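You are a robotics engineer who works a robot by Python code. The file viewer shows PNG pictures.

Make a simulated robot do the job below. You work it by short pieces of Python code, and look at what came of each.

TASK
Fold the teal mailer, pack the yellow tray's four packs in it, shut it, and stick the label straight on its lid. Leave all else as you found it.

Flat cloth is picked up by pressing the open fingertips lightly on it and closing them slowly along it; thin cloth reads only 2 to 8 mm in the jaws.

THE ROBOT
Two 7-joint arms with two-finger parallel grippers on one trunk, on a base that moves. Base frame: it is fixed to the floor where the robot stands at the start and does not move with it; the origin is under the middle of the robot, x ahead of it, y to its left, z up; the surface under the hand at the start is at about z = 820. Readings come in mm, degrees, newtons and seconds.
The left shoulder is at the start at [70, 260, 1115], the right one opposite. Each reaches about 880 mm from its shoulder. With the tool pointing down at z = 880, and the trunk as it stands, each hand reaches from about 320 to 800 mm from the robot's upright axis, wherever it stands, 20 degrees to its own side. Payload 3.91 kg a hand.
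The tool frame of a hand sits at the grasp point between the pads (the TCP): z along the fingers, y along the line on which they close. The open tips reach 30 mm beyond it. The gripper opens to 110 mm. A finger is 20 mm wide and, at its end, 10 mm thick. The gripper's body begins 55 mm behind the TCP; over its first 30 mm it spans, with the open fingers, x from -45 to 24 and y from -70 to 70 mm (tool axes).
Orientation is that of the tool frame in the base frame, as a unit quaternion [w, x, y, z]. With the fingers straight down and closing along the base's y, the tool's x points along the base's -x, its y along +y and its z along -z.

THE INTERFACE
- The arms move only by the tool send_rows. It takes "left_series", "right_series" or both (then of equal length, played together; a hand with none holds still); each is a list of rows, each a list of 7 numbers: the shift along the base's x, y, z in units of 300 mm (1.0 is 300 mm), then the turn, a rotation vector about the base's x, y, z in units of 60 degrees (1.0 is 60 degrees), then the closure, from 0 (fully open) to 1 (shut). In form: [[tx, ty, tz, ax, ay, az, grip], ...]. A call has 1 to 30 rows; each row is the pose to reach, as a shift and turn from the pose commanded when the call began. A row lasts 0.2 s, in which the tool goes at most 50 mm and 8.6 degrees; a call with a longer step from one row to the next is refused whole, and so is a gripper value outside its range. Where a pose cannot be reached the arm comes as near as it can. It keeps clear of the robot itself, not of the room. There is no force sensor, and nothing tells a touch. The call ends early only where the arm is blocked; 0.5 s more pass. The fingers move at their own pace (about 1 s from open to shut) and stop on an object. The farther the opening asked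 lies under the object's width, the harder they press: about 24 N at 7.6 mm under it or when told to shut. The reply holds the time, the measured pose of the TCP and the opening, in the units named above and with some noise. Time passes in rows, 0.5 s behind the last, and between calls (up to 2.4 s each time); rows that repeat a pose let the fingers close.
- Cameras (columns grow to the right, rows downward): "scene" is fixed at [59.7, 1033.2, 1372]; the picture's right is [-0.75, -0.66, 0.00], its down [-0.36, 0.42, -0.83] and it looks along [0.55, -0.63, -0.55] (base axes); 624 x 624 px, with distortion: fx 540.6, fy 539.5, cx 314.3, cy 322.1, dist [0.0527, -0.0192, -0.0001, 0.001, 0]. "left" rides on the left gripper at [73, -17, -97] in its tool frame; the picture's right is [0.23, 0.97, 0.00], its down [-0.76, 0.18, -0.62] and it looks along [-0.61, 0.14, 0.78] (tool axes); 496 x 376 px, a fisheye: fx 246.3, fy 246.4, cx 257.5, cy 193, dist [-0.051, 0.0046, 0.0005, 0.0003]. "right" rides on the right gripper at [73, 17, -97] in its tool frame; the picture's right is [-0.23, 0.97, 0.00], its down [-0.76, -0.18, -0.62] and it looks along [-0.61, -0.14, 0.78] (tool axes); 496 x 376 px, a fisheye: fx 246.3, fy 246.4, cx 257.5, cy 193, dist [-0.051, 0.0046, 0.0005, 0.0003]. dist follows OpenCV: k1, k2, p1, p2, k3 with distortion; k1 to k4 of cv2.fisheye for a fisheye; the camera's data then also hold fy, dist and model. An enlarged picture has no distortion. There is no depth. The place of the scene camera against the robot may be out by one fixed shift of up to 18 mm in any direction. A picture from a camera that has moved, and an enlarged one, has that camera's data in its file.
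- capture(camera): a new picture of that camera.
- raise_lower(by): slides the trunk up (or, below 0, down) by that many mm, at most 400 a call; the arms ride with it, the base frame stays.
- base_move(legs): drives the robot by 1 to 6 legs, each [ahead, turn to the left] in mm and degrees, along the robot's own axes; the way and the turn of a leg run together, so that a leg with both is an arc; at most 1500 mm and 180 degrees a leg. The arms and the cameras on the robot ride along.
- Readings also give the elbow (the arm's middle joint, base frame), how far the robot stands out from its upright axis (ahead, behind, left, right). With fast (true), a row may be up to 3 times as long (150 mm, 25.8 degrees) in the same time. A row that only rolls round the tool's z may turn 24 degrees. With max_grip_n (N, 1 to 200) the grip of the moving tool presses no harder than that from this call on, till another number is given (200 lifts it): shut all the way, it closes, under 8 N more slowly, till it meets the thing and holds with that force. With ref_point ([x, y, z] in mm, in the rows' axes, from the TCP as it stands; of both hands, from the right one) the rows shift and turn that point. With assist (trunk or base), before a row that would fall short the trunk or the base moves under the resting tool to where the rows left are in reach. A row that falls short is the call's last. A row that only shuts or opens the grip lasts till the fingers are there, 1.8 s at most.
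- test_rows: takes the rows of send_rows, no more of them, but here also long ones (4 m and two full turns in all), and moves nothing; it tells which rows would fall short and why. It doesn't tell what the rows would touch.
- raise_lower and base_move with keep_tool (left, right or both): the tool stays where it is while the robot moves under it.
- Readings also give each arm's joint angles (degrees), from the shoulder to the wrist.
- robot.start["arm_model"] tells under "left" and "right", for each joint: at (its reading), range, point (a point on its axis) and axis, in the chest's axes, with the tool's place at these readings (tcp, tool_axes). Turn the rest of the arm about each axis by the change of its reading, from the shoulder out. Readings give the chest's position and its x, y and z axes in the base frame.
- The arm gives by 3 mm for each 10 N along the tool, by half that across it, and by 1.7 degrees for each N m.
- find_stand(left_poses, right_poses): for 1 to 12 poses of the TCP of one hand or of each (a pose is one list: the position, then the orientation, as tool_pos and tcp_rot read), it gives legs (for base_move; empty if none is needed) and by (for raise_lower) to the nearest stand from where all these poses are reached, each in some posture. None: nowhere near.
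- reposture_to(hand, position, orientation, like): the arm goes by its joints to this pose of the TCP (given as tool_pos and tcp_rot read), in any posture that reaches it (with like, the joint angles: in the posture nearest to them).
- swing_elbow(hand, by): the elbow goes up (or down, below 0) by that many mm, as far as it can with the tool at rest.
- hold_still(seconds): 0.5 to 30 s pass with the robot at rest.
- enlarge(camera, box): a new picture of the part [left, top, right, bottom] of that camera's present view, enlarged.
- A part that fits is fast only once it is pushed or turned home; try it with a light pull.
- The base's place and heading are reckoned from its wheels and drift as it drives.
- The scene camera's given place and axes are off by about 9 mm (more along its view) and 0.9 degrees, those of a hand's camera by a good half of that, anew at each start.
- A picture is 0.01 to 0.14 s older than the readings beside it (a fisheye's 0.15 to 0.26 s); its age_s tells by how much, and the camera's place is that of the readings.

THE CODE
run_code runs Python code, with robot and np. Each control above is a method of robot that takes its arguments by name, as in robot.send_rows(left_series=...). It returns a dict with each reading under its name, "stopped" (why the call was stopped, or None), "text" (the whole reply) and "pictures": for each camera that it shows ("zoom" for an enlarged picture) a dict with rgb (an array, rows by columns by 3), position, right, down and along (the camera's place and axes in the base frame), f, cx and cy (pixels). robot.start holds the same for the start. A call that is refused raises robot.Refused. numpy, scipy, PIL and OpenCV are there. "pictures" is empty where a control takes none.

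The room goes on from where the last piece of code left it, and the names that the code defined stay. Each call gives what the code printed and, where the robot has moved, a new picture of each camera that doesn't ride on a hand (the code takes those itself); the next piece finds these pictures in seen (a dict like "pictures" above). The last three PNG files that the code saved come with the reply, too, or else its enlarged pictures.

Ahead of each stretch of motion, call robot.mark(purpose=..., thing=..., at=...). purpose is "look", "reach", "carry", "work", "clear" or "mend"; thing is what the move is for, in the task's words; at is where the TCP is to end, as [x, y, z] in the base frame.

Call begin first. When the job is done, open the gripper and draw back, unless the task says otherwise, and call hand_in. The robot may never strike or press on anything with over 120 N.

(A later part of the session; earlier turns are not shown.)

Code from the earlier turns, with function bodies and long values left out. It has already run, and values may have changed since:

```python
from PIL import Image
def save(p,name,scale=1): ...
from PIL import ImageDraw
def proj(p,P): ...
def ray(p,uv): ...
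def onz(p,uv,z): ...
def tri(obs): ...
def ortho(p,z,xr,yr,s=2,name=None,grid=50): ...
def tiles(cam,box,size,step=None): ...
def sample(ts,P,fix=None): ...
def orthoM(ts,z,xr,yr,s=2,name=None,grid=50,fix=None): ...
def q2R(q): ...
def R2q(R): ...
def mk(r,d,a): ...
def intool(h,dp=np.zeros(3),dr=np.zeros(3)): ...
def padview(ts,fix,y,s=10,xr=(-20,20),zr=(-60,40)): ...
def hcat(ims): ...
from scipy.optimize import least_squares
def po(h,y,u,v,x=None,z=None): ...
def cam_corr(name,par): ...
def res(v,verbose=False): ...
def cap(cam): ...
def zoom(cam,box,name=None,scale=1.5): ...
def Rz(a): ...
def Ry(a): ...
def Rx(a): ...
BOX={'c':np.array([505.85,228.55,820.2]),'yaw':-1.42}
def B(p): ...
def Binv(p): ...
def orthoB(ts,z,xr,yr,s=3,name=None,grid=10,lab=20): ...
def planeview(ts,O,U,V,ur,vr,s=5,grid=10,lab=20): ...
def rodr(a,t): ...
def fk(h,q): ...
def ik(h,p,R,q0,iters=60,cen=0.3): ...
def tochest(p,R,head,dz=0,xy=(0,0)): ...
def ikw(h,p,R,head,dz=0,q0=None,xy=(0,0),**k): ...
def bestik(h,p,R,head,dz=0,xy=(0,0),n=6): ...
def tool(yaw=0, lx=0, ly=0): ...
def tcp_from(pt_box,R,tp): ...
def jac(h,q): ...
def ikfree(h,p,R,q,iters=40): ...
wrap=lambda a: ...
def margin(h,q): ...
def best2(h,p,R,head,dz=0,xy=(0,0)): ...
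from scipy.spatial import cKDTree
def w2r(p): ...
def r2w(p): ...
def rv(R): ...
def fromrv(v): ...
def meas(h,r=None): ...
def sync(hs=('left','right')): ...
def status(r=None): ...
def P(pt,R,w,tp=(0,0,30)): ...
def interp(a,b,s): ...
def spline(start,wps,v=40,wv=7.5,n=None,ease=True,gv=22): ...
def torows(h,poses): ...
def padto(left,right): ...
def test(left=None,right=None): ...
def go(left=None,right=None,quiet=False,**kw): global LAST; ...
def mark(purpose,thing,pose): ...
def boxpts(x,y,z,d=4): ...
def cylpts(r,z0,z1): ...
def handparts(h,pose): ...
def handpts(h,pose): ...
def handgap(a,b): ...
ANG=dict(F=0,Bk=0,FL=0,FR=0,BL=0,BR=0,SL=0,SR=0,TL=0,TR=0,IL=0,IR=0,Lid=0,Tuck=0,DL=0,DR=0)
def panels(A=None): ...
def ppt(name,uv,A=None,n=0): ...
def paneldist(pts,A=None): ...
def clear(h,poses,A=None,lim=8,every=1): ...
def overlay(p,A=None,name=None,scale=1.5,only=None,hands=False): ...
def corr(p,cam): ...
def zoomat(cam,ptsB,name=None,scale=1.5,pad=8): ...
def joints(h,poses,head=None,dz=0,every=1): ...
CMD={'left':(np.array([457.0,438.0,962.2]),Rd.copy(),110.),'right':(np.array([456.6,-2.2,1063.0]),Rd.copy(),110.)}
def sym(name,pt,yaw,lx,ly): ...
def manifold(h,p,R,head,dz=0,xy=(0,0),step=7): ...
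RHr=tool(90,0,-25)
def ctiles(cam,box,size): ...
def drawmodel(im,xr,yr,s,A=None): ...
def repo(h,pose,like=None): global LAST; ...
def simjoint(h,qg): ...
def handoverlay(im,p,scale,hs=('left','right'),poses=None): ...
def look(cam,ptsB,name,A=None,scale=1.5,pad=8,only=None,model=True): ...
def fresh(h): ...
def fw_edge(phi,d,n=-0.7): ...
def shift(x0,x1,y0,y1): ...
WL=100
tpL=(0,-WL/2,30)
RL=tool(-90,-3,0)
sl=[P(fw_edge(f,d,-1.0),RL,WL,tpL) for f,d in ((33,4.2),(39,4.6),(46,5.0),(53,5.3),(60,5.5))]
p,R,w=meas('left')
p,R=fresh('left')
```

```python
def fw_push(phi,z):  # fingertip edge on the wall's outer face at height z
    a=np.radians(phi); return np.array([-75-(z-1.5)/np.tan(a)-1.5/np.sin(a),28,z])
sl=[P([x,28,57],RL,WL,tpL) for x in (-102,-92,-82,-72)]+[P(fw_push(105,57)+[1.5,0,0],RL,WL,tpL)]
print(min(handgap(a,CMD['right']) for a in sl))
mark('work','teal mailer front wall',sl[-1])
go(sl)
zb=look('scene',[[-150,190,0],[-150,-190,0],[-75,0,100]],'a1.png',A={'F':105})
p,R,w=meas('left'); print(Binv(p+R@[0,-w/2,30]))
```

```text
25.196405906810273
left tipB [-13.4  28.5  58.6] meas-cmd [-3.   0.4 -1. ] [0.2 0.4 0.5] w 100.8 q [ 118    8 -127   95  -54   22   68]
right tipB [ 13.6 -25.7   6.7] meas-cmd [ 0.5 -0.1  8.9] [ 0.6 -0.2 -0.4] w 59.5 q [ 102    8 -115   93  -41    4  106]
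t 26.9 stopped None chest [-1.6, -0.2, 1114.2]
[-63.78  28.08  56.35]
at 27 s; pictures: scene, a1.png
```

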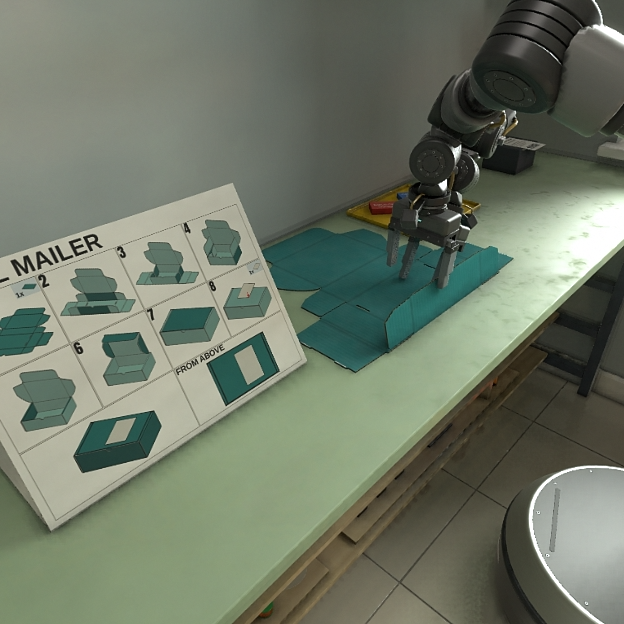

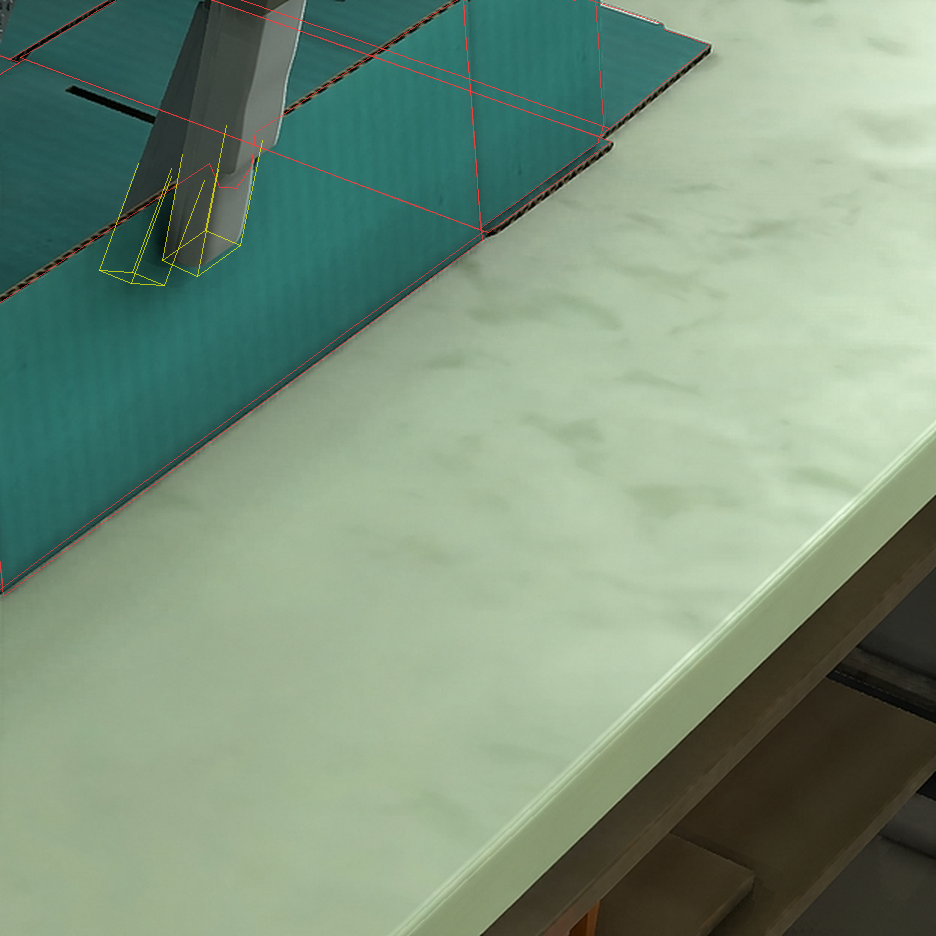

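```python
sl=[P([x,28,z],RL,WL,tpL) for x,z in ((-75,55),(-92,52),(-108,49))]
mark('work','teal mailer front wall',sl[-1])
go(sl)
zb=look('scene',[[-120,190,0],[-120,-190,0],[-75,0,110]],'a1.png',A={'F':80},only=['F','FL','FR','base'])
p,R,w=meas('left'); print(Binv(p+R@[0,-w/2,30]))
```

```text
left tipB [-58.8  28.1  52.9] meas-cmd [-0.9  0.   1.3] [ 0.1 -0.2  0.2] w 100.0 q [ 120   12 -126  108  -53   16   74]
right tipB [ 13.6 -25.7   6.7] meas-cmd [ 0.5 -0.1  8.9] [ 0.6 -0.2 -0.4] w 59.5 q [ 102    8 -115   93  -41    4  106]
t 27.8 stopped None chest [-2.1, -0.9, 1114.9]
[-108.76   27.96   50.19]
at 28 s; pictures: scene, a1.png
```

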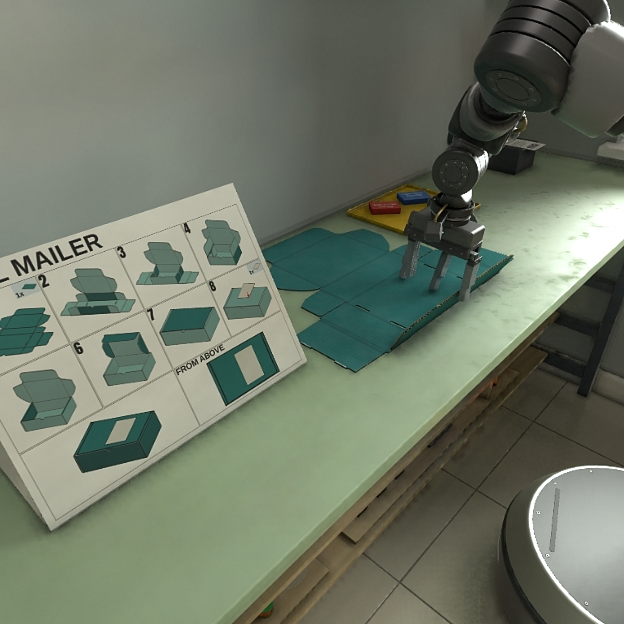

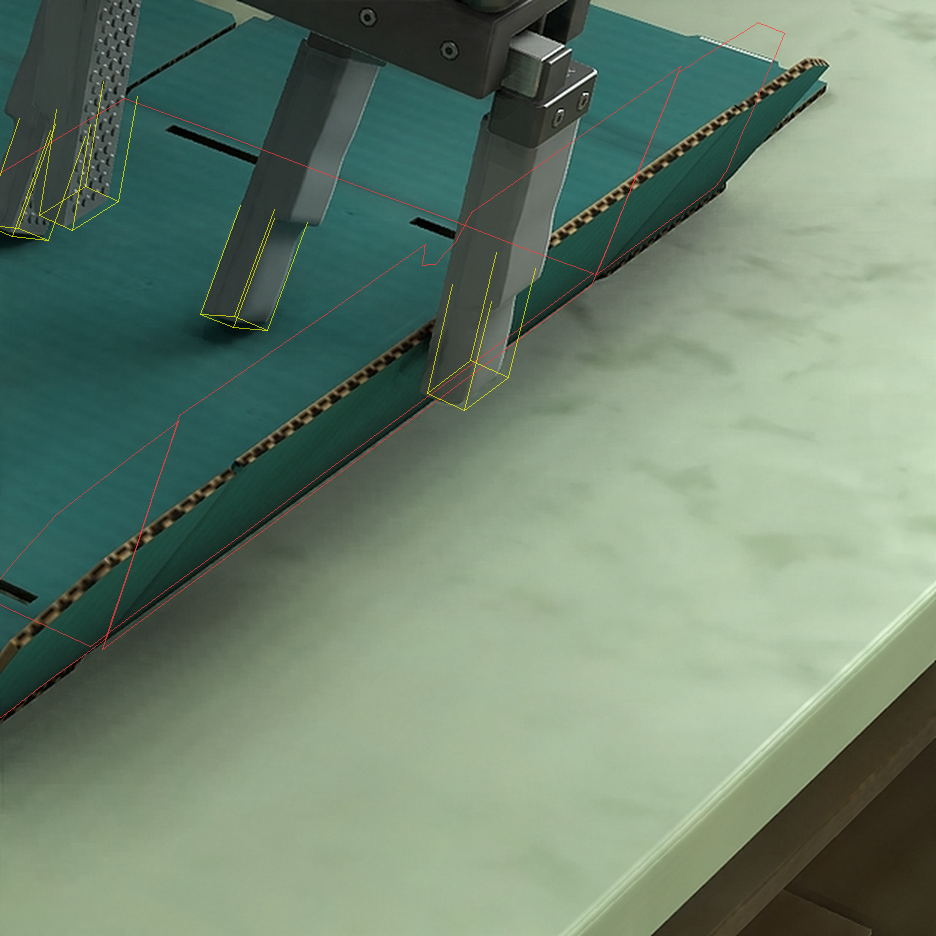

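```python
def sweep(p,key,vals,name,A=None,only=None,scale=1.5):
    im=Image.fromarray(p['rgb']); im=im.resize((int(im.width*scale),int(im.height*scale)),Image.LANCZOS); d=ImageDraw.Draw(im,'RGBA')
    cols=[(255,60,60),(255,255,0),(80,160,255),(255,0,255),(255,255,255),(255,150,0)]
    for i,a in enumerate(vals):
        for k,((O,U,V,N),poly) in panels({**(A or {}),key:a}).items():
            if k not in (only or [key]): continue
            side=1.5*np.sign((Binv(p['position'])-O)@N); pl=np.array(poly+[poly[0]],float); Wp=B(O+pl[:,:1]*U+pl[:,1:]*V+side*N)
            uv=(proj(p,Wp)+0.5)*scale-0.5; d.line([tuple(u) for u in uv],fill=cols[i%6]+(170,))
        d.text((5,5+12*i),f'{key}={a}',fill=cols[i%6])
    im.save(name)
z=zoomat('scene',[[-108,130,63],[-108,10,63],[-75,100,0]]); sweep(z,'F',[60,64,68],'a1.png',only=['F'])
zb=look('left',[[-118,28,50],[-100,28,64],[-108,55,64]],'a2.png',scale=1.6,model=False,pad=15)
```

```text
at 28 s; pictures: a1.png, a2.png
```

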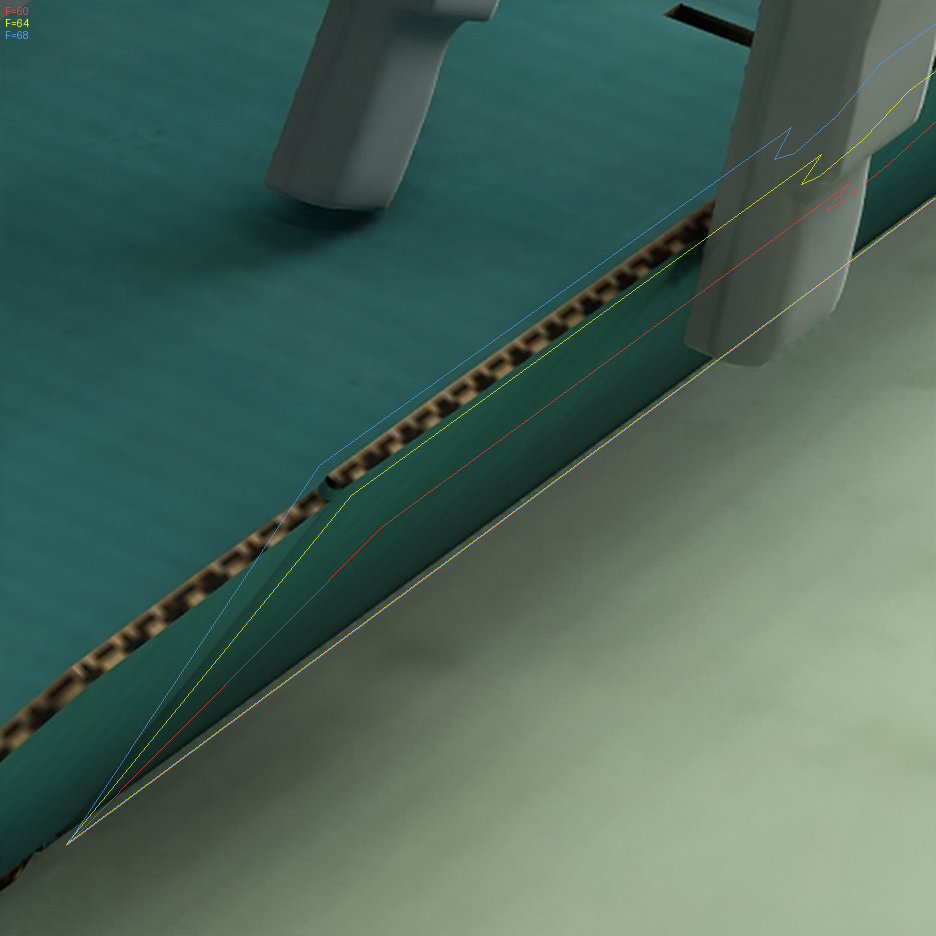

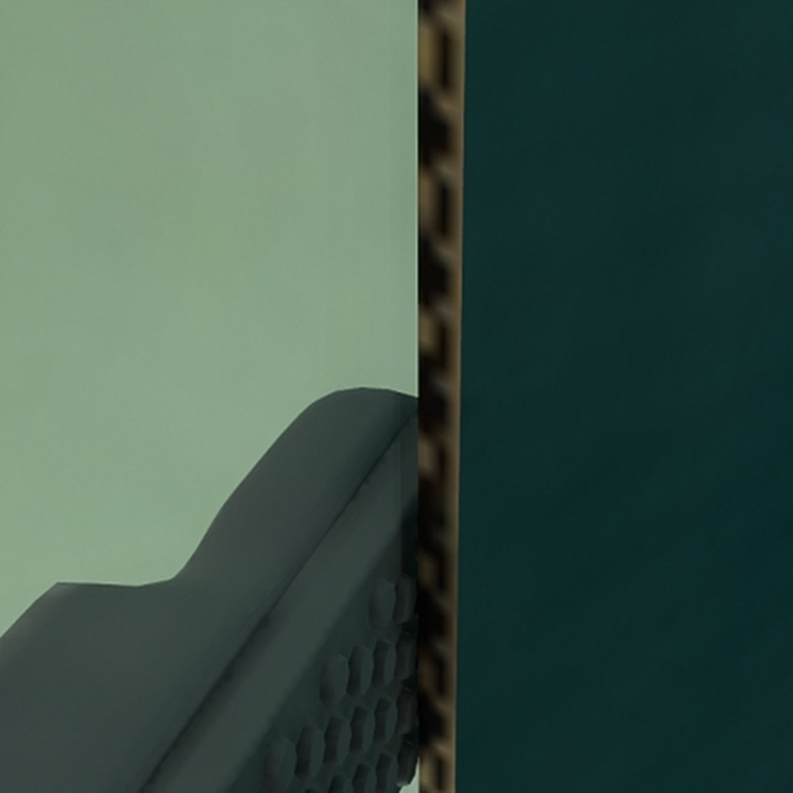

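```python
p,R=fresh('left'); w=100.0
for v_ in (100,500,750):
    uv=np.array([418,v_])/1.6
    Q=onz(zb,uv,BOX['c'][2]+64.4); print(Binv(Q), 'tool',R.T@(Q-p))
```

```text
[-109.43   61.46   64.4 ] tool [ 34.01 -49.84  15.16]
[-109.49   37.93   64.4 ] tool [ 10.48 -49.99  15.07]
[-109.54   19.35   64.4 ] tool [ -8.1  -50.11  15.01]
at 28 s; pictures: none, as the robot has not moved
```

```python
sl=[P([x,28,z],RL,WL,tpL) for x,z in ((-120,40),(-131,28),(-139,17))]
mark('work','teal mailer front wall',sl[-1])
go(sl)
z=zoomat('scene',[[-140,150,30],[-108,10,63],[-75,100,0]]); sweep(z,'F',[30,40,50,60],'a1.png',only=['F'])
p,R,w=meas('left'); print(Binv(p+R@[0,-w/2,30]))
zb=look('left',[[-148,28,17],[-100,28,64],[-108,55,64]],'a2.png',scale=1.6,model=False,pad=15)
```

```text
left tipB [-89.   29.5  18.3] meas-cmd [ 0.   1.4 -1.3] [ 0.2 -0.1  0.2] w 99.9 q [ 116   13 -126  114  -52    9   78]
right tipB [ 13.6 -25.7   6.7] meas-cmd [ 0.5 -0.1  8.9] [ 0.6 -0.2 -0.4] w 59.5 q [ 102    8 -115   93  -41    4  106]
t 28.9 stopped None chest [-1.9, -1.1, 1114.9]
[-138.9    29.26   15.66]
at 29 s; pictures: scene, a1.png, a2.png
```

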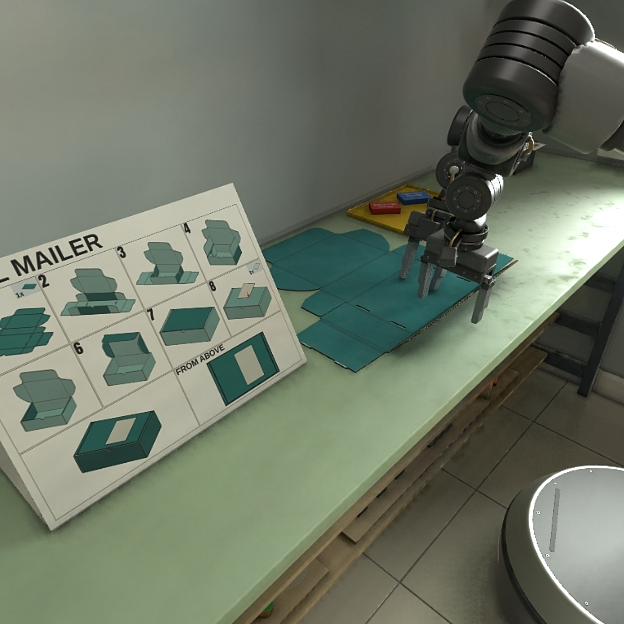

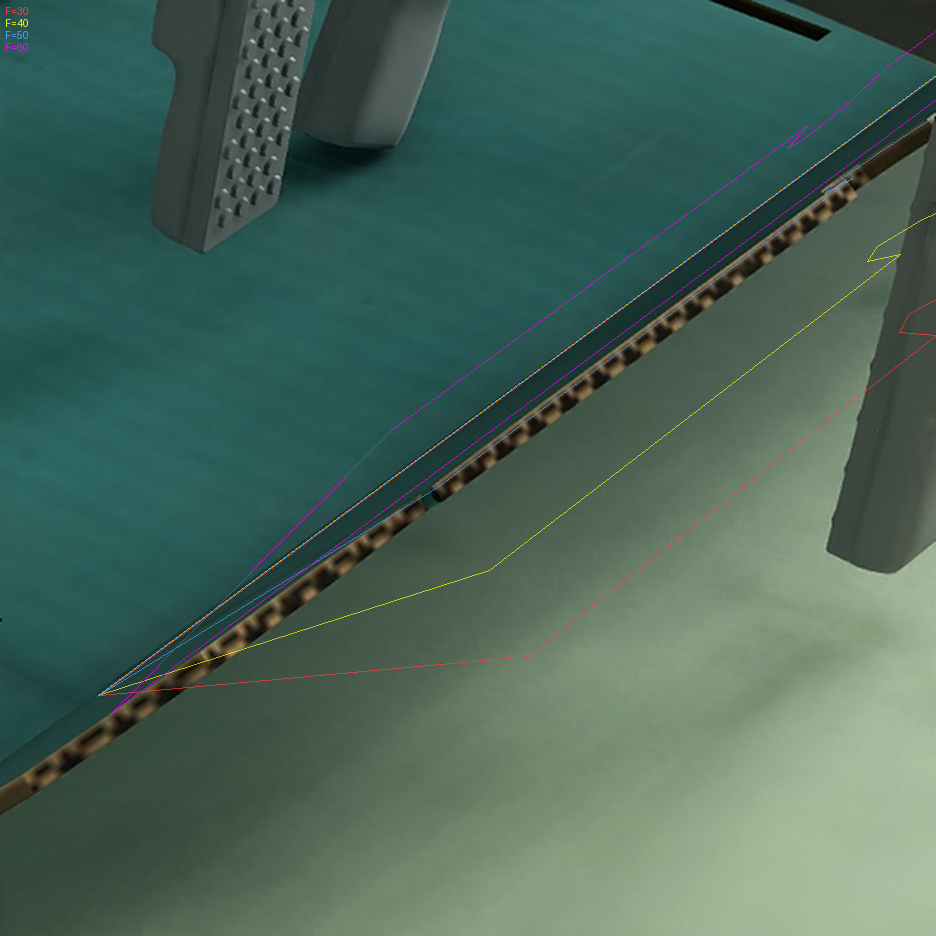

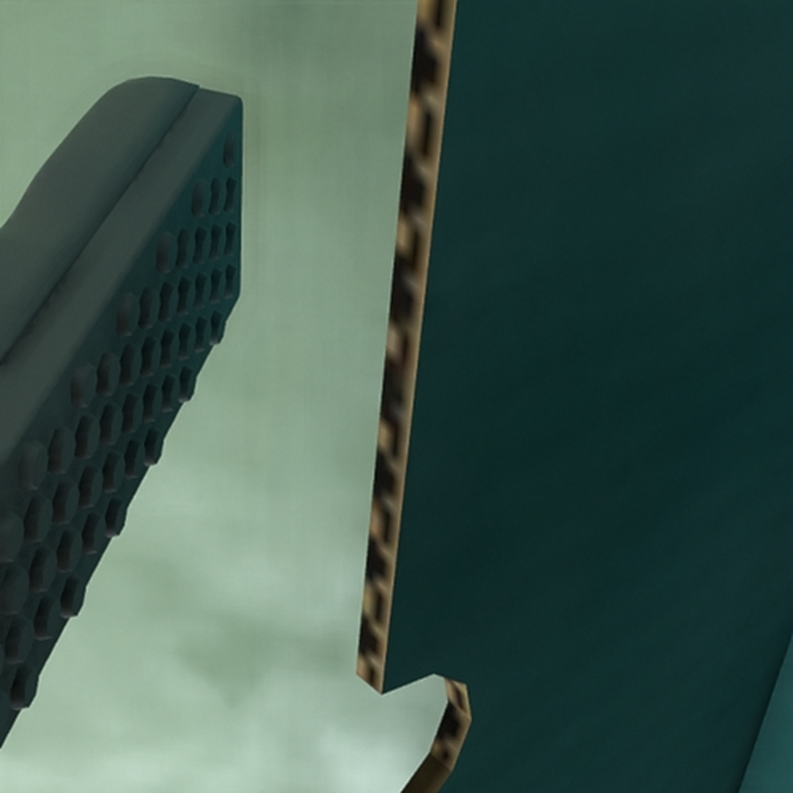

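```python
ANG['F']=50
tpR=(10,0,30)
h1=P([16,-35,8],RHr,55,tpR); h2=P([38,-30,7],RHr,25,tpR); h3=P([38,-30,3-7],RHr,25,tpR)
sr=[P([13.5,-35,3],RHr,60,tpR),h1,interp(h1,h2,0.5),h2,h2,interp(h2,h3,0.6),h3]
def fw_r(phi,r,Y): 
    a=np.radians(phi); return np.array([-75,Y,1.5])+r*np.array([-np.cos(a),0,np.sin(a)])-1.5*np.array([np.sin(a),0,np.cos(a)])
def LP(pt,w,th=-3): return P(pt,tool(-90,th,0),w,(0,-w/2,30))
sl=spline(CMD['left'],[LP([-130,45,35],60),LP([-123,50,44],34)],n=7)
fs=[60,72,85,97,109,120,130,137,142]
sl2=[LP([-111,50,52],34),LP([-98,50,56],34),LP([-82,50,58],34)]+[LP(fw_r(f,57,50)+[1.5,0,-1],34,np.interp(f,[97,142],[-4,-12])) for f in fs[3:]]
print(min(handgap(a,h3) for a in sl2))
clear('left',sl,lim=4); clear('left',sl2,[{'F':f} for f in fs],lim=4); clear('right',[h3],{'F':145})
test(sl+sl2,sr)
mark('work','teal mailer front wall',sl2[-1])
go(sl+sl2,sr)
z=zoomat('scene',[[-80,190,0],[0,10,63],[-75,100,0],[-20,190,40]]); sweep(z,'F',[130,140,150],'a1.png',only=['F'])
```

```text
33.698122030943836
left near: {('f-', 'F'): (2.1, 6)}
left near: {('f-', 'F'): (-1.4, 3)}
right near: {('f+', 'base'): (-1.4, 0), ('f+', 'table'): (-4.0, 0), ('f-', 'base'): (-1.4, 0), ('f-', 'table'): (-4.0, 0)}
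TEST: every row is in reach
left tipB [-15.8  48.6  43.7] meas-cmd [-2.8 -1.3  3.4] [-0.2  0.3 -0.2] w 35.0 q [ 116   14 -126  104  -52    7   69]
right tipB [ 38.3 -19.5   7.8] meas-cmd [0.2 1.2 7.5] [ 0.4 -0.3  0. ] w 24.9 q [ 101    7 -116   87  -41    8  102]
t 32.3 stopped None chest [-2.5, -1.1, 1115.5]
at 33 s; pictures: scene, a1.png
```

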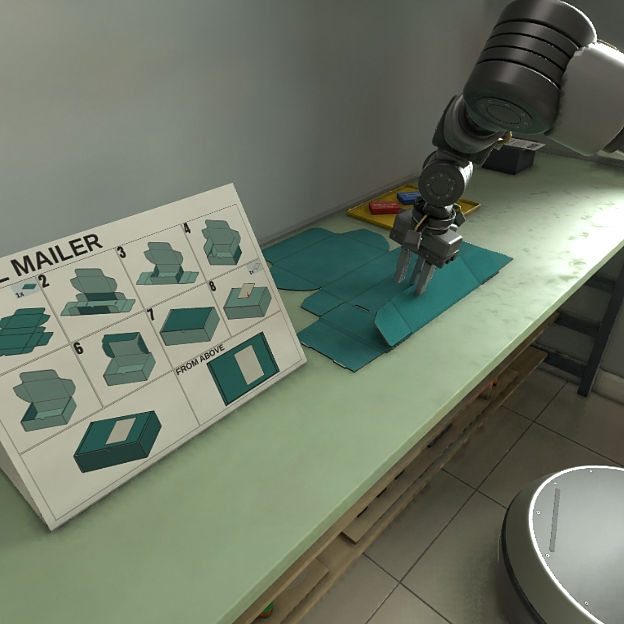

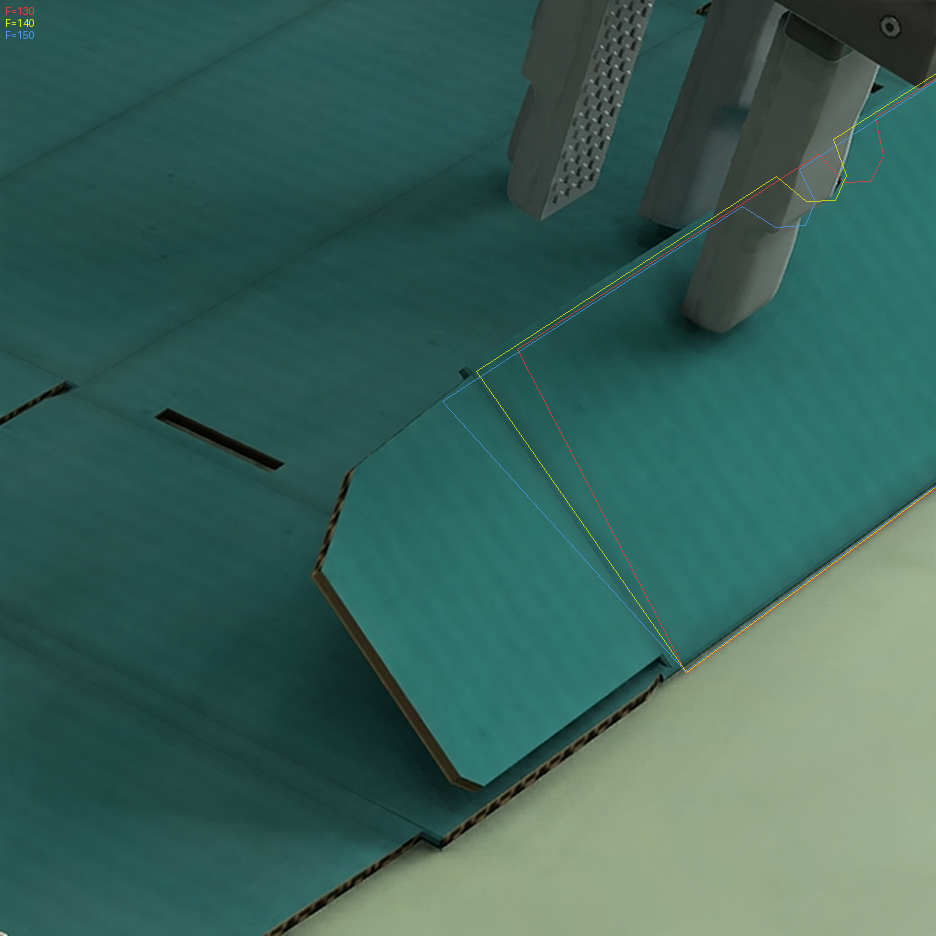

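```python
sl=spline(CMD['left'],[LP([-55,50,52],40,-7),LP([-85,50,56],50),LP([-112,50,52],60)],v=25)
mark('work','teal mailer front wall',sl[-1])
go(sl)
z=zoomat('scene',[[-100,190,0],[-75,10,70],[-75,100,0],[-60,190,70]]); sweep(z,'F',[65,75,85,95],'a1.png',only=['F'])
TS4=ctiles('scene',[290,230,540,385],130)
drawmodel(orthoB(TS4,3,(-160,200),(-280,280),2.5,grid=0),(-160,200),(-280,280),2.5).save('o1.png')
```

```text
left tipB [-82.6  51.3  52.1] meas-cmd [-0.5  1.3 -1.4] [-0.1  0.1 -0.1] w 60.3 q [ 119   17 -124  113  -56   14   74]
right tipB [ 38.3 -19.5   7.8] meas-cmd [0.3 1.2 7.5] [ 0.4 -0.1 -0.1] w 24.9 q [ 101    7 -115   87  -41    8  103]
t 34.1 stopped None chest [-1.7, -0.6, 1114.8]
at 34 s; pictures: scene, a1.png, o1.png
```

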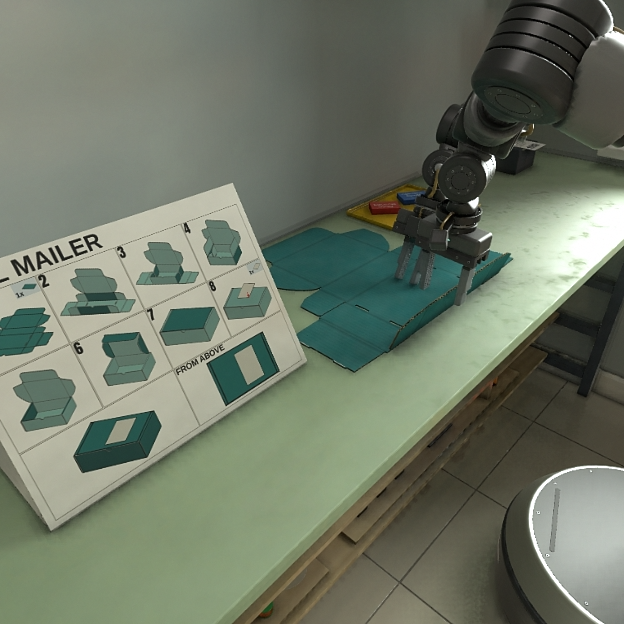

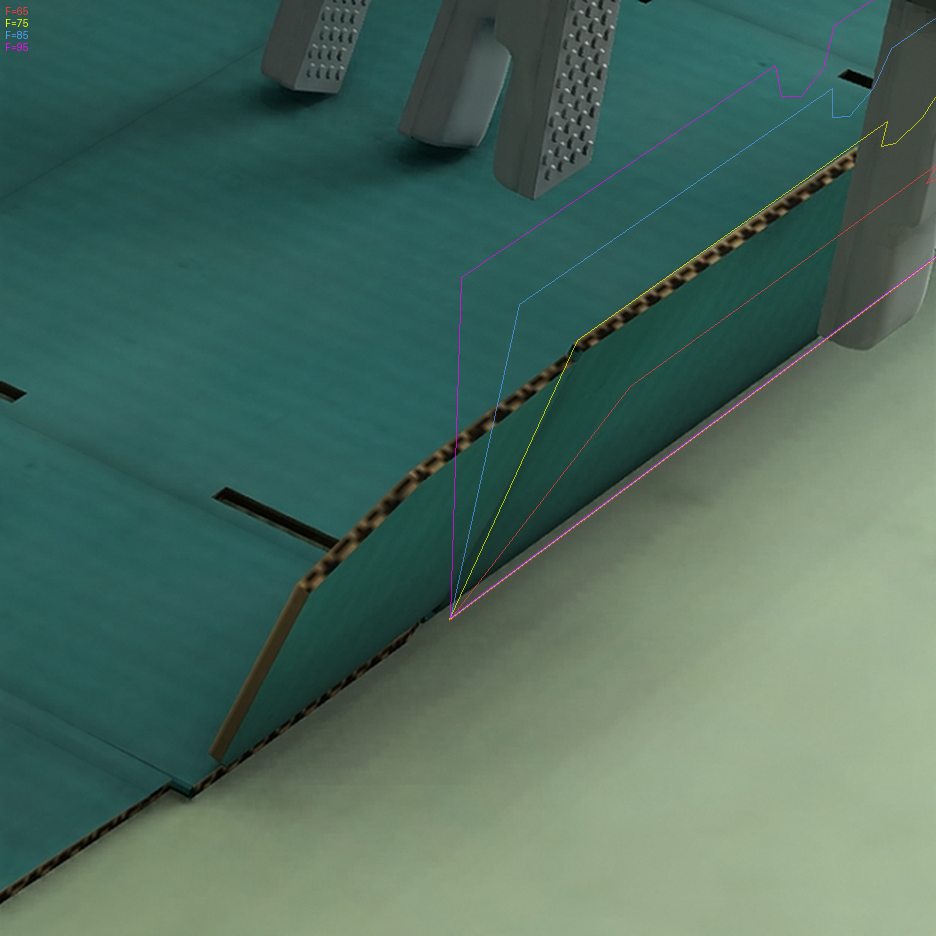

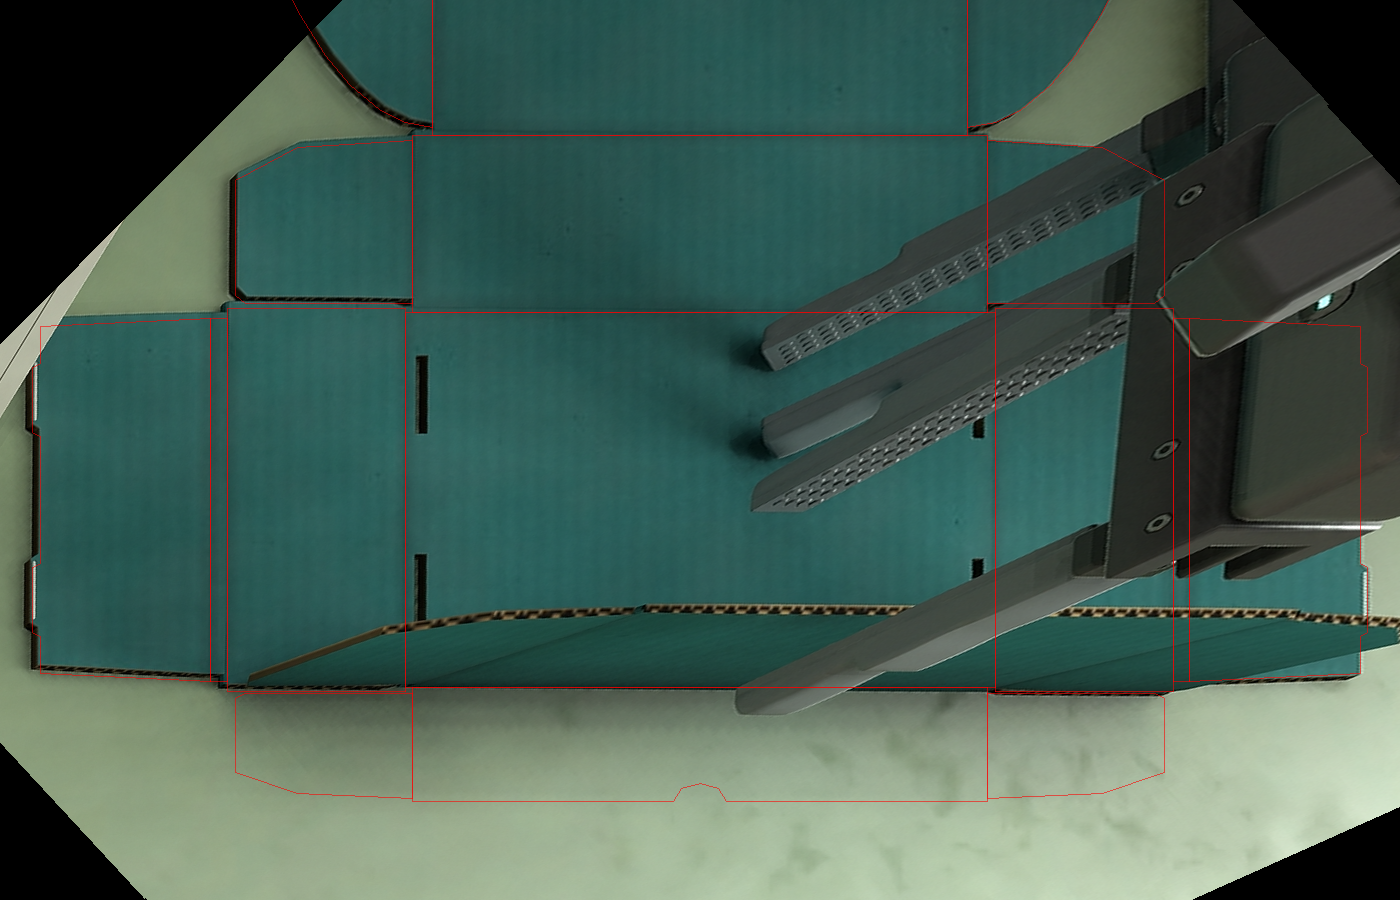

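```python
lib2=r'''
from scipy.ndimage import map_coordinates, gaussian_filter
def inpoly(uv,poly):
    a=np.array(poly,float); b=np.roll(a,-1,0); e=b-a
    return (((a[:,1]>uv[:,1:2])!=(b[:,1]>uv[:,1:2]))&(uv[:,0:1]<a[:,0]+(uv[:,1:2]-a[:,1])*e[:,0]/np.where(e[:,1]==0,1e-9,e[:,1]))).sum(1)%2==1
def freeedges():
    E={}
    for k,(fr,poly) in panels().items():
        pl=np.array(poly,float); L=[]
        for a,b in zip(pl,np.roll(pl,-1,0)):
            if k=='base' or k[0:1]=='T' and k!='Tuck': continue
            if a[1]==0 and b[1]==0: continue
            if k in('F','Bk','Lid') and a[0]==b[0]: continue
            if k in('Bk','Lid','SL','SR') and a[1]==b[1]: continue
            L.append((a,b))
        E[k]=[]
        ccw=np.sum(pl[:,0]*np.roll(pl[:,1],-1)-pl[:,1]*np.roll(pl[:,0],-1))>0
        for a,b in L:
            n=np.linalg.norm(b-a)
            if n<8: continue
            t=(b-a)/n; o=np.array([t[1],-t[0]])*(1 if ccw else -1)
            for s in np.linspace(2.5,n-2.5,max(2,int(n/5))): E[k].append(np.r_[a+t*s,t,o])
    for sx in (1,-1):
        for sy in (1,-1):
            for x in np.linspace(27,53,6):
                E['base'].append([sx*x,sy*109.25,1,0,0,sy]); E['base'].append([sx*x,sy*113.75,1,0,0,-sy])
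            for y in (111,112):
                E['base'].append([sx*24.5,sy*y,0,1,sx,0]); E['base'].append([sx*55.5,sy*y,0,1,-sx,0])
    return {k:np.array(v,float) for k,v in E.items() if len(v)}
def boxpose(par):
    R=Rz(BOX['yaw']+par.get('yaw',0))@Rx(par.get('roll',0))@Ry(par.get('pitch',0)); c=BOX['c']+Rz(BOX['yaw'])@[par.get('x',0),par.get('y',0),par.get('z',0)]
    return c,R
def fit(pics,keys,A=None,use=None,rad=(6,3,1.5,1),apply=False,hands=True):
    par={k:0. for k in keys if k not in ANG}; par.update({**ANG,**(A or {})}); E=freeedges()
    if use: E={k:v for k,v in E.items() if k in use}
    for p in pics:
        if 'C' not in p:
            im=gaussian_filter(p['rgb'].astype(np.float32),(0.8,0.8,0)); p['C']=(im[...,2]-im[...,0])/(im.sum(-1)+40)
    HP=np.vstack([handpts(h,meas(h)) for h in ('left','right')])
    def geom(par,p,sel=None,sides=None):
        c,R=boxpose(par); pn=panels({k:par[k] for k in ANG}); cam=(p['position']-c)@R; X=[];T=[];O_=[];S={};K=[]
        for k,e in E.items():
            (O,U,V,N),_=pn[k]; s=sides[k] if sides else np.sign((cam-O)@N); S[k]=s
            X.append(O+e[:,:1]*U+e[:,1:2]*V+1.5*s*N); T.append(e[:,2:3]*U+e[:,3:4]*V); O_.append(e[:,4:5]*U+e[:,5:6]*V); K+=[k]*len(e)
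        X=np.vstack(X)
        if sel is not None: return proj(p,X[sel]@R.T+c)
        vis=np.ones(len(X),bool); K=np.array(K)
        for k,((O,U,V,N),poly) in pn.items():
            d=cam-X; den=d@N; t=((O-X)@N)/np.where(np.abs(den)<1e-6,1e-6,den); Q=X+t[:,None]*d
            vis&=~((t*np.linalg.norm(d,axis=1)>1)&(t<1)&(K!=k)&inpoly(np.stack([(Q-O)@U,(Q-O)@V],1),poly))
            if k in E: vis&=~((K==k)&(np.abs(den)/np.linalg.norm(d,axis=1)<0.1))
        return X@R.T+c,np.vstack(T)@R.T,np.vstack(O_)@R.T,vis,S,K
    for r in rad:
        obs=[]
        for p in pics:
            X,T,O_,vis,S,K=geom(par,p); uv=proj(p,X); H,W=p['C'].shape; dist=np.linalg.norm(X-p['position'],axis=1)
            vis&=((X-p['position'])@p['along']>5)&(uv.min(1)>6)&(uv[:,0]<W-6)&(uv[:,1]<H-6)
            if hands:
                dh=HP-p['position']; nh=np.linalg.norm(dh,axis=1); dh=(dh/nh[:,None])[nh>45]; nh=nh[nh>45]
                dd,ii=cKDTree(dh).query((X-p['position'])/dist[:,None]); vis&=~((dd*nh[ii]<4)&(nh[ii]<dist+5))
            idx=np.where(vis)[0]
            if not len(idx): continue
            t=proj(p,X[idx]+T[idx]*0.5)-uv[idx]; n=np.stack([t[:,1],-t[:,0]],1); n/=np.linalg.norm(n,axis=1)[:,None]+1e-9
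            n*=np.sign(((proj(p,X[idx]+O_[idx]*0.5)-uv[idx])*n).sum(1))[:,None]
            ppm=np.linalg.norm(proj(p,X[idx]+np.cross((X[idx]-p['position'])/dist[idx,None],T[idx])/np.maximum(np.linalg.norm(np.cross((X[idx]-p['position'])/dist[idx,None],T[idx]),axis=1),1e-3)[:,None])-uv[idx],axis=1)
            s=np.linspace(-1,1,41)[None]*np.maximum(r*ppm,2.5)[:,None]
            def prof(s): q=uv[idx,None]+s[...,None]*n[:,None]; return map_coordinates(p['C'],[q[...,1],q[...,0]],order=1,mode='nearest')
            ci=prof(s-1.3); g=(ci-prof(s+1.3))*(prof(s-2.5)>0.07); j=(g*np.exp(-np.linspace(-1,1,41)**2*0.7)).argmax(1); a=np.arange(len(idx))
            ok=(g[a,j]>0.035)&(j>0)&(j<40)
            obs.append((p,idx[ok],(uv[idx]+s[a,j][:,None]*n)[ok],n[ok],ppm[ok],S,K[idx[ok]]))
        x0=np.array([par[k] for k in keys])
        def f(x):
            q={**par,**dict(zip(keys,x))}
            return np.concatenate([((geom(q,p,i,S)-t)*n).sum(1)/ppm for p,i,t,n,ppm,S,_ in obs]+[(x-x0)*0.02])
        s_=least_squares(f,x0,loss='cauchy',f_scale=max(r/5,0.35)); par.update(dict(zip(keys,s_.x)))
    res=s_.fun[:-len(keys)]; K=np.concatenate([o[6] for o in obs])
    print('fit',{k:round(float(par[k]),2) for k in keys},'n',len(res),'med',round(float(np.median(np.abs(res))),2),{str(k):(int((K==k).sum()),round(float(np.median(np.abs(res[K==k]))),1)) for k in sorted(set(K))})
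    if apply:
        BOX['c']=BOX['c']+Rz(BOX['yaw'])@[par.get('x',0),par.get('y',0),0]; BOX['yaw']+=par.get('yaw',0); ANG.update({k:float(par[k]) for k in keys if k in ANG})
    return par
'''
open('lib2.py','w').write(lib2); exec(lib2)
ANG['F']=72
fit(TS4,['x','y','yaw','F','FL','FR'],apply=True)
zl=zoom('left',[60,0,436,376]); zr=zoom('right',[60,0,436,376])
fit([zl],['x','y','yaw','F']); fit([zr],['x','y','yaw','F']); print(BOX)
```

```text
fit {'x': 1.65, 'y': 0.78, 'yaw': -0.44, 'F': 71.36, 'FL': -0.64, 'FR': -0.63} n 801 med 0.15 {'BL': (72, 0.1), 'BR': (6, 0.2), 'DL': (22, 0.1), 'DR': (27, 0.1), 'F': (112, 0.2), 'FL': (124, 0.1), 'FR': (109, 0.1), 'IL': (61, 0.1), 'IR': (58, 0.1), 'SL': (72, 0.2), 'SR': (56, 0.2), 'Tuck': (12, 0.1), 'base': (70, 0.2)}
fit {'x': -5.1, 'y': -0.23, 'yaw': 0.12, 'F': 73.91} n 189 med 0.27 {'BL': (24, 0.1), 'DL': (32, 0.2), 'F': (23, 0.3), 'FL': (16, 0.2), 'IL': (9, 0.4), 'SL': (2, 0.5), 'Tuck': (51, 0.8), 'base': (32, 0.1)}
fit {'x': -0.39, 'y': 0.44, 'yaw': 0.33, 'F': 67.23} n 97 med 0.29 {'BR': (8, 0.1), 'DR': (4, 0.2), 'F': (8, 0.1), 'SR': (4, 0.5), 'Tuck': (42, 0.6), 'base': (31, 0.1)}
{'c': array([509.88, 229.22, 820.2 ]), 'yaw': np.float64(-2.213581155869662)}
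at 34 s; pictures: 193_zoom.png, 194_zoom.png
```

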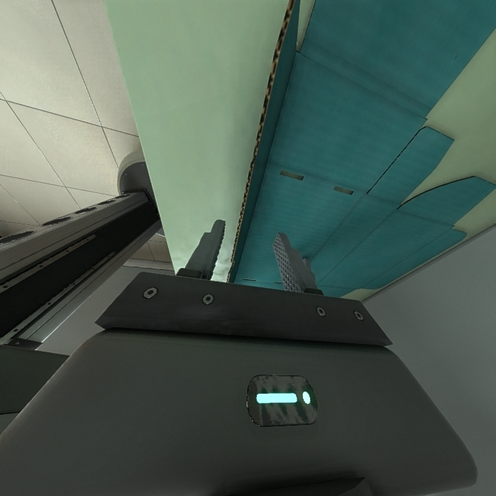

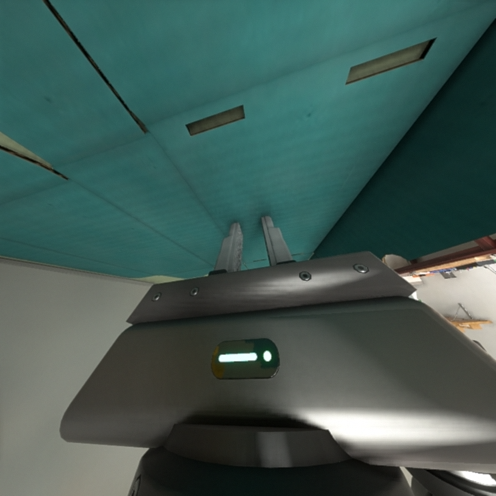

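```python
fs=[75,90,105,120,134,146,156,164,169,171]
sl=[LP([-98,50,56],48),LP([-78,50,58],36)]+[LP(fw_r(f,57,50)+np.array([1.5,0,-1])*(f<150)+np.array([1,0,-np.interp(f,[140,171],[1.5,4])])*(f>=150),34,np.interp(f,[97,171],[-4,-6])) for f in fs[2:]]
print(min(handgap(a,CMD['right']) for a in sl)); clear('left',sl,[{'F':f} for f in fs],lim=5); clear('right',[meas('right')],{'F':172},lim=20)
mark('work','teal mailer front wall',sl[-1])
go(sl)
z=zoomat('scene',[[-80,190,0],[0,10,33],[-75,100,0],[0,190,10]]); pr_=fit([z],['F','FL'],A={'F':168},use=['F','FL']); overlay(z,{'F':pr_['F']},'a1.png',1.2,only=['F','FL','base']);
```

```text
21.827074287464907
left near: {('f-', 'F'): (-1.5, 8), ('f-', 'base'): (3.9, 9)}
right near: {('f+', 'base'): (0.5, 0), ('f+', 'F'): (19.1, 0), ('f+', 'table'): (3.5, 0), ('f-', 'base'): (0.5, 0), ('f-', 'Bk'): (15.6, 0), ('f-', 'table'): (3.5, 0)}
left tipB [-3.5 50.2 22.3] meas-cmd [-2.1 -0.1 12.7] [0.4 0.7 0.1] w 34.5 q [ 113   10 -127   94  -54   16   64]
right tipB [ 35.8 -20.6   7.5] meas-cmd [-0.9  0.7  7.2] [ 0.3 -0.4 -0.2] w 23.8 q [ 101    7 -115   87  -41    8  103]
t 36.4 stopped None chest [-2.7, -1.1, 1113.2]
numpy/_core/fromnumeric.py:3860: RuntimeWarning: Mean of empty slice.
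  return _methods._mean(a, axis=axis, dtype=dtype,
numpy/_core/_methods.py:144: RuntimeWarning: invalid value encountered in scalar divide
  ret = ret.dtype.type(ret / rcount)
fit {'F': 162.37, 'FL': 13.93} n 0 med nan {}
at 37 s; pictures: scene, a1.png
```

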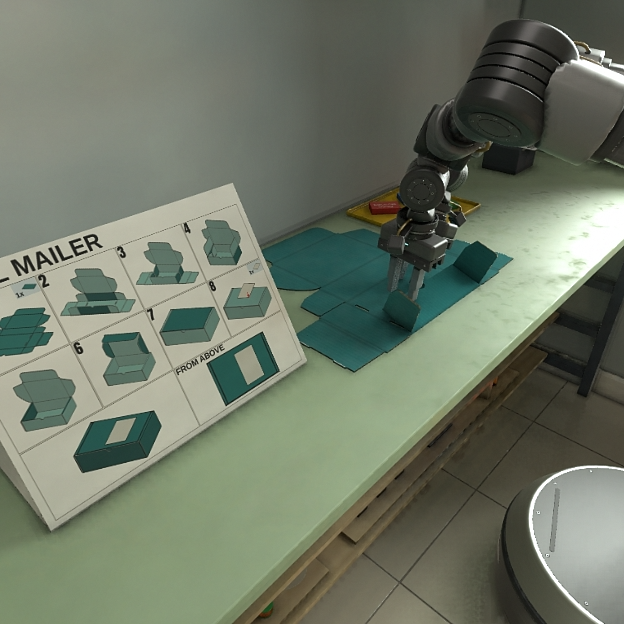

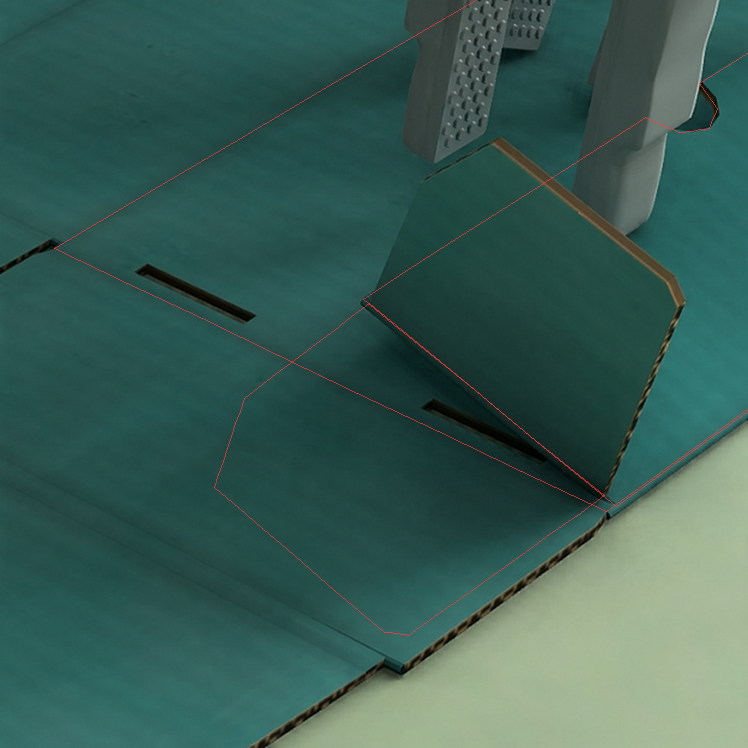

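```python
ANG['F']=162
z=zoomat('scene',[[-80,190,0],[0,100,63],[-75,-130,0],[0,-130,80]])
pr_=fit([z],['x','y','F','FL','FR'],A={'FL':-70,'FR':-70},rad=(12,6,3,1.5,1)); overlay(z,{k:pr_[k] for k in ('F','FL','FR')},'a1.png',1.5,only=['F','FL','FR','base'])
look('scene',[[-75,115,0],[-60,130,0],[-75,130,10]],'a2.png',model=False,pad=12,scale=1.2)
look('left',[[-75,115,0],[-5,115,20],[-40,115,80],[-75,60,0]],'a3.png',model=False,pad=12,scale=1.6);
```

```text
fit {'x': 0.07, 'y': -0.31, 'F': 162.31, 'FL': -79.59, 'FR': -77.9} n 129 med 0.09 {'DR': (6, 0.0), 'FL': (25, 0.1), 'FR': (36, 0.2), 'IL': (6, 0.1), 'IR': (10, 0.4), 'SL': (14, 0.0), 'SR': (14, 0.1), 'base': (18, 0.1)}
at 37 s; pictures: a1.png, a2.png, a3.png
```

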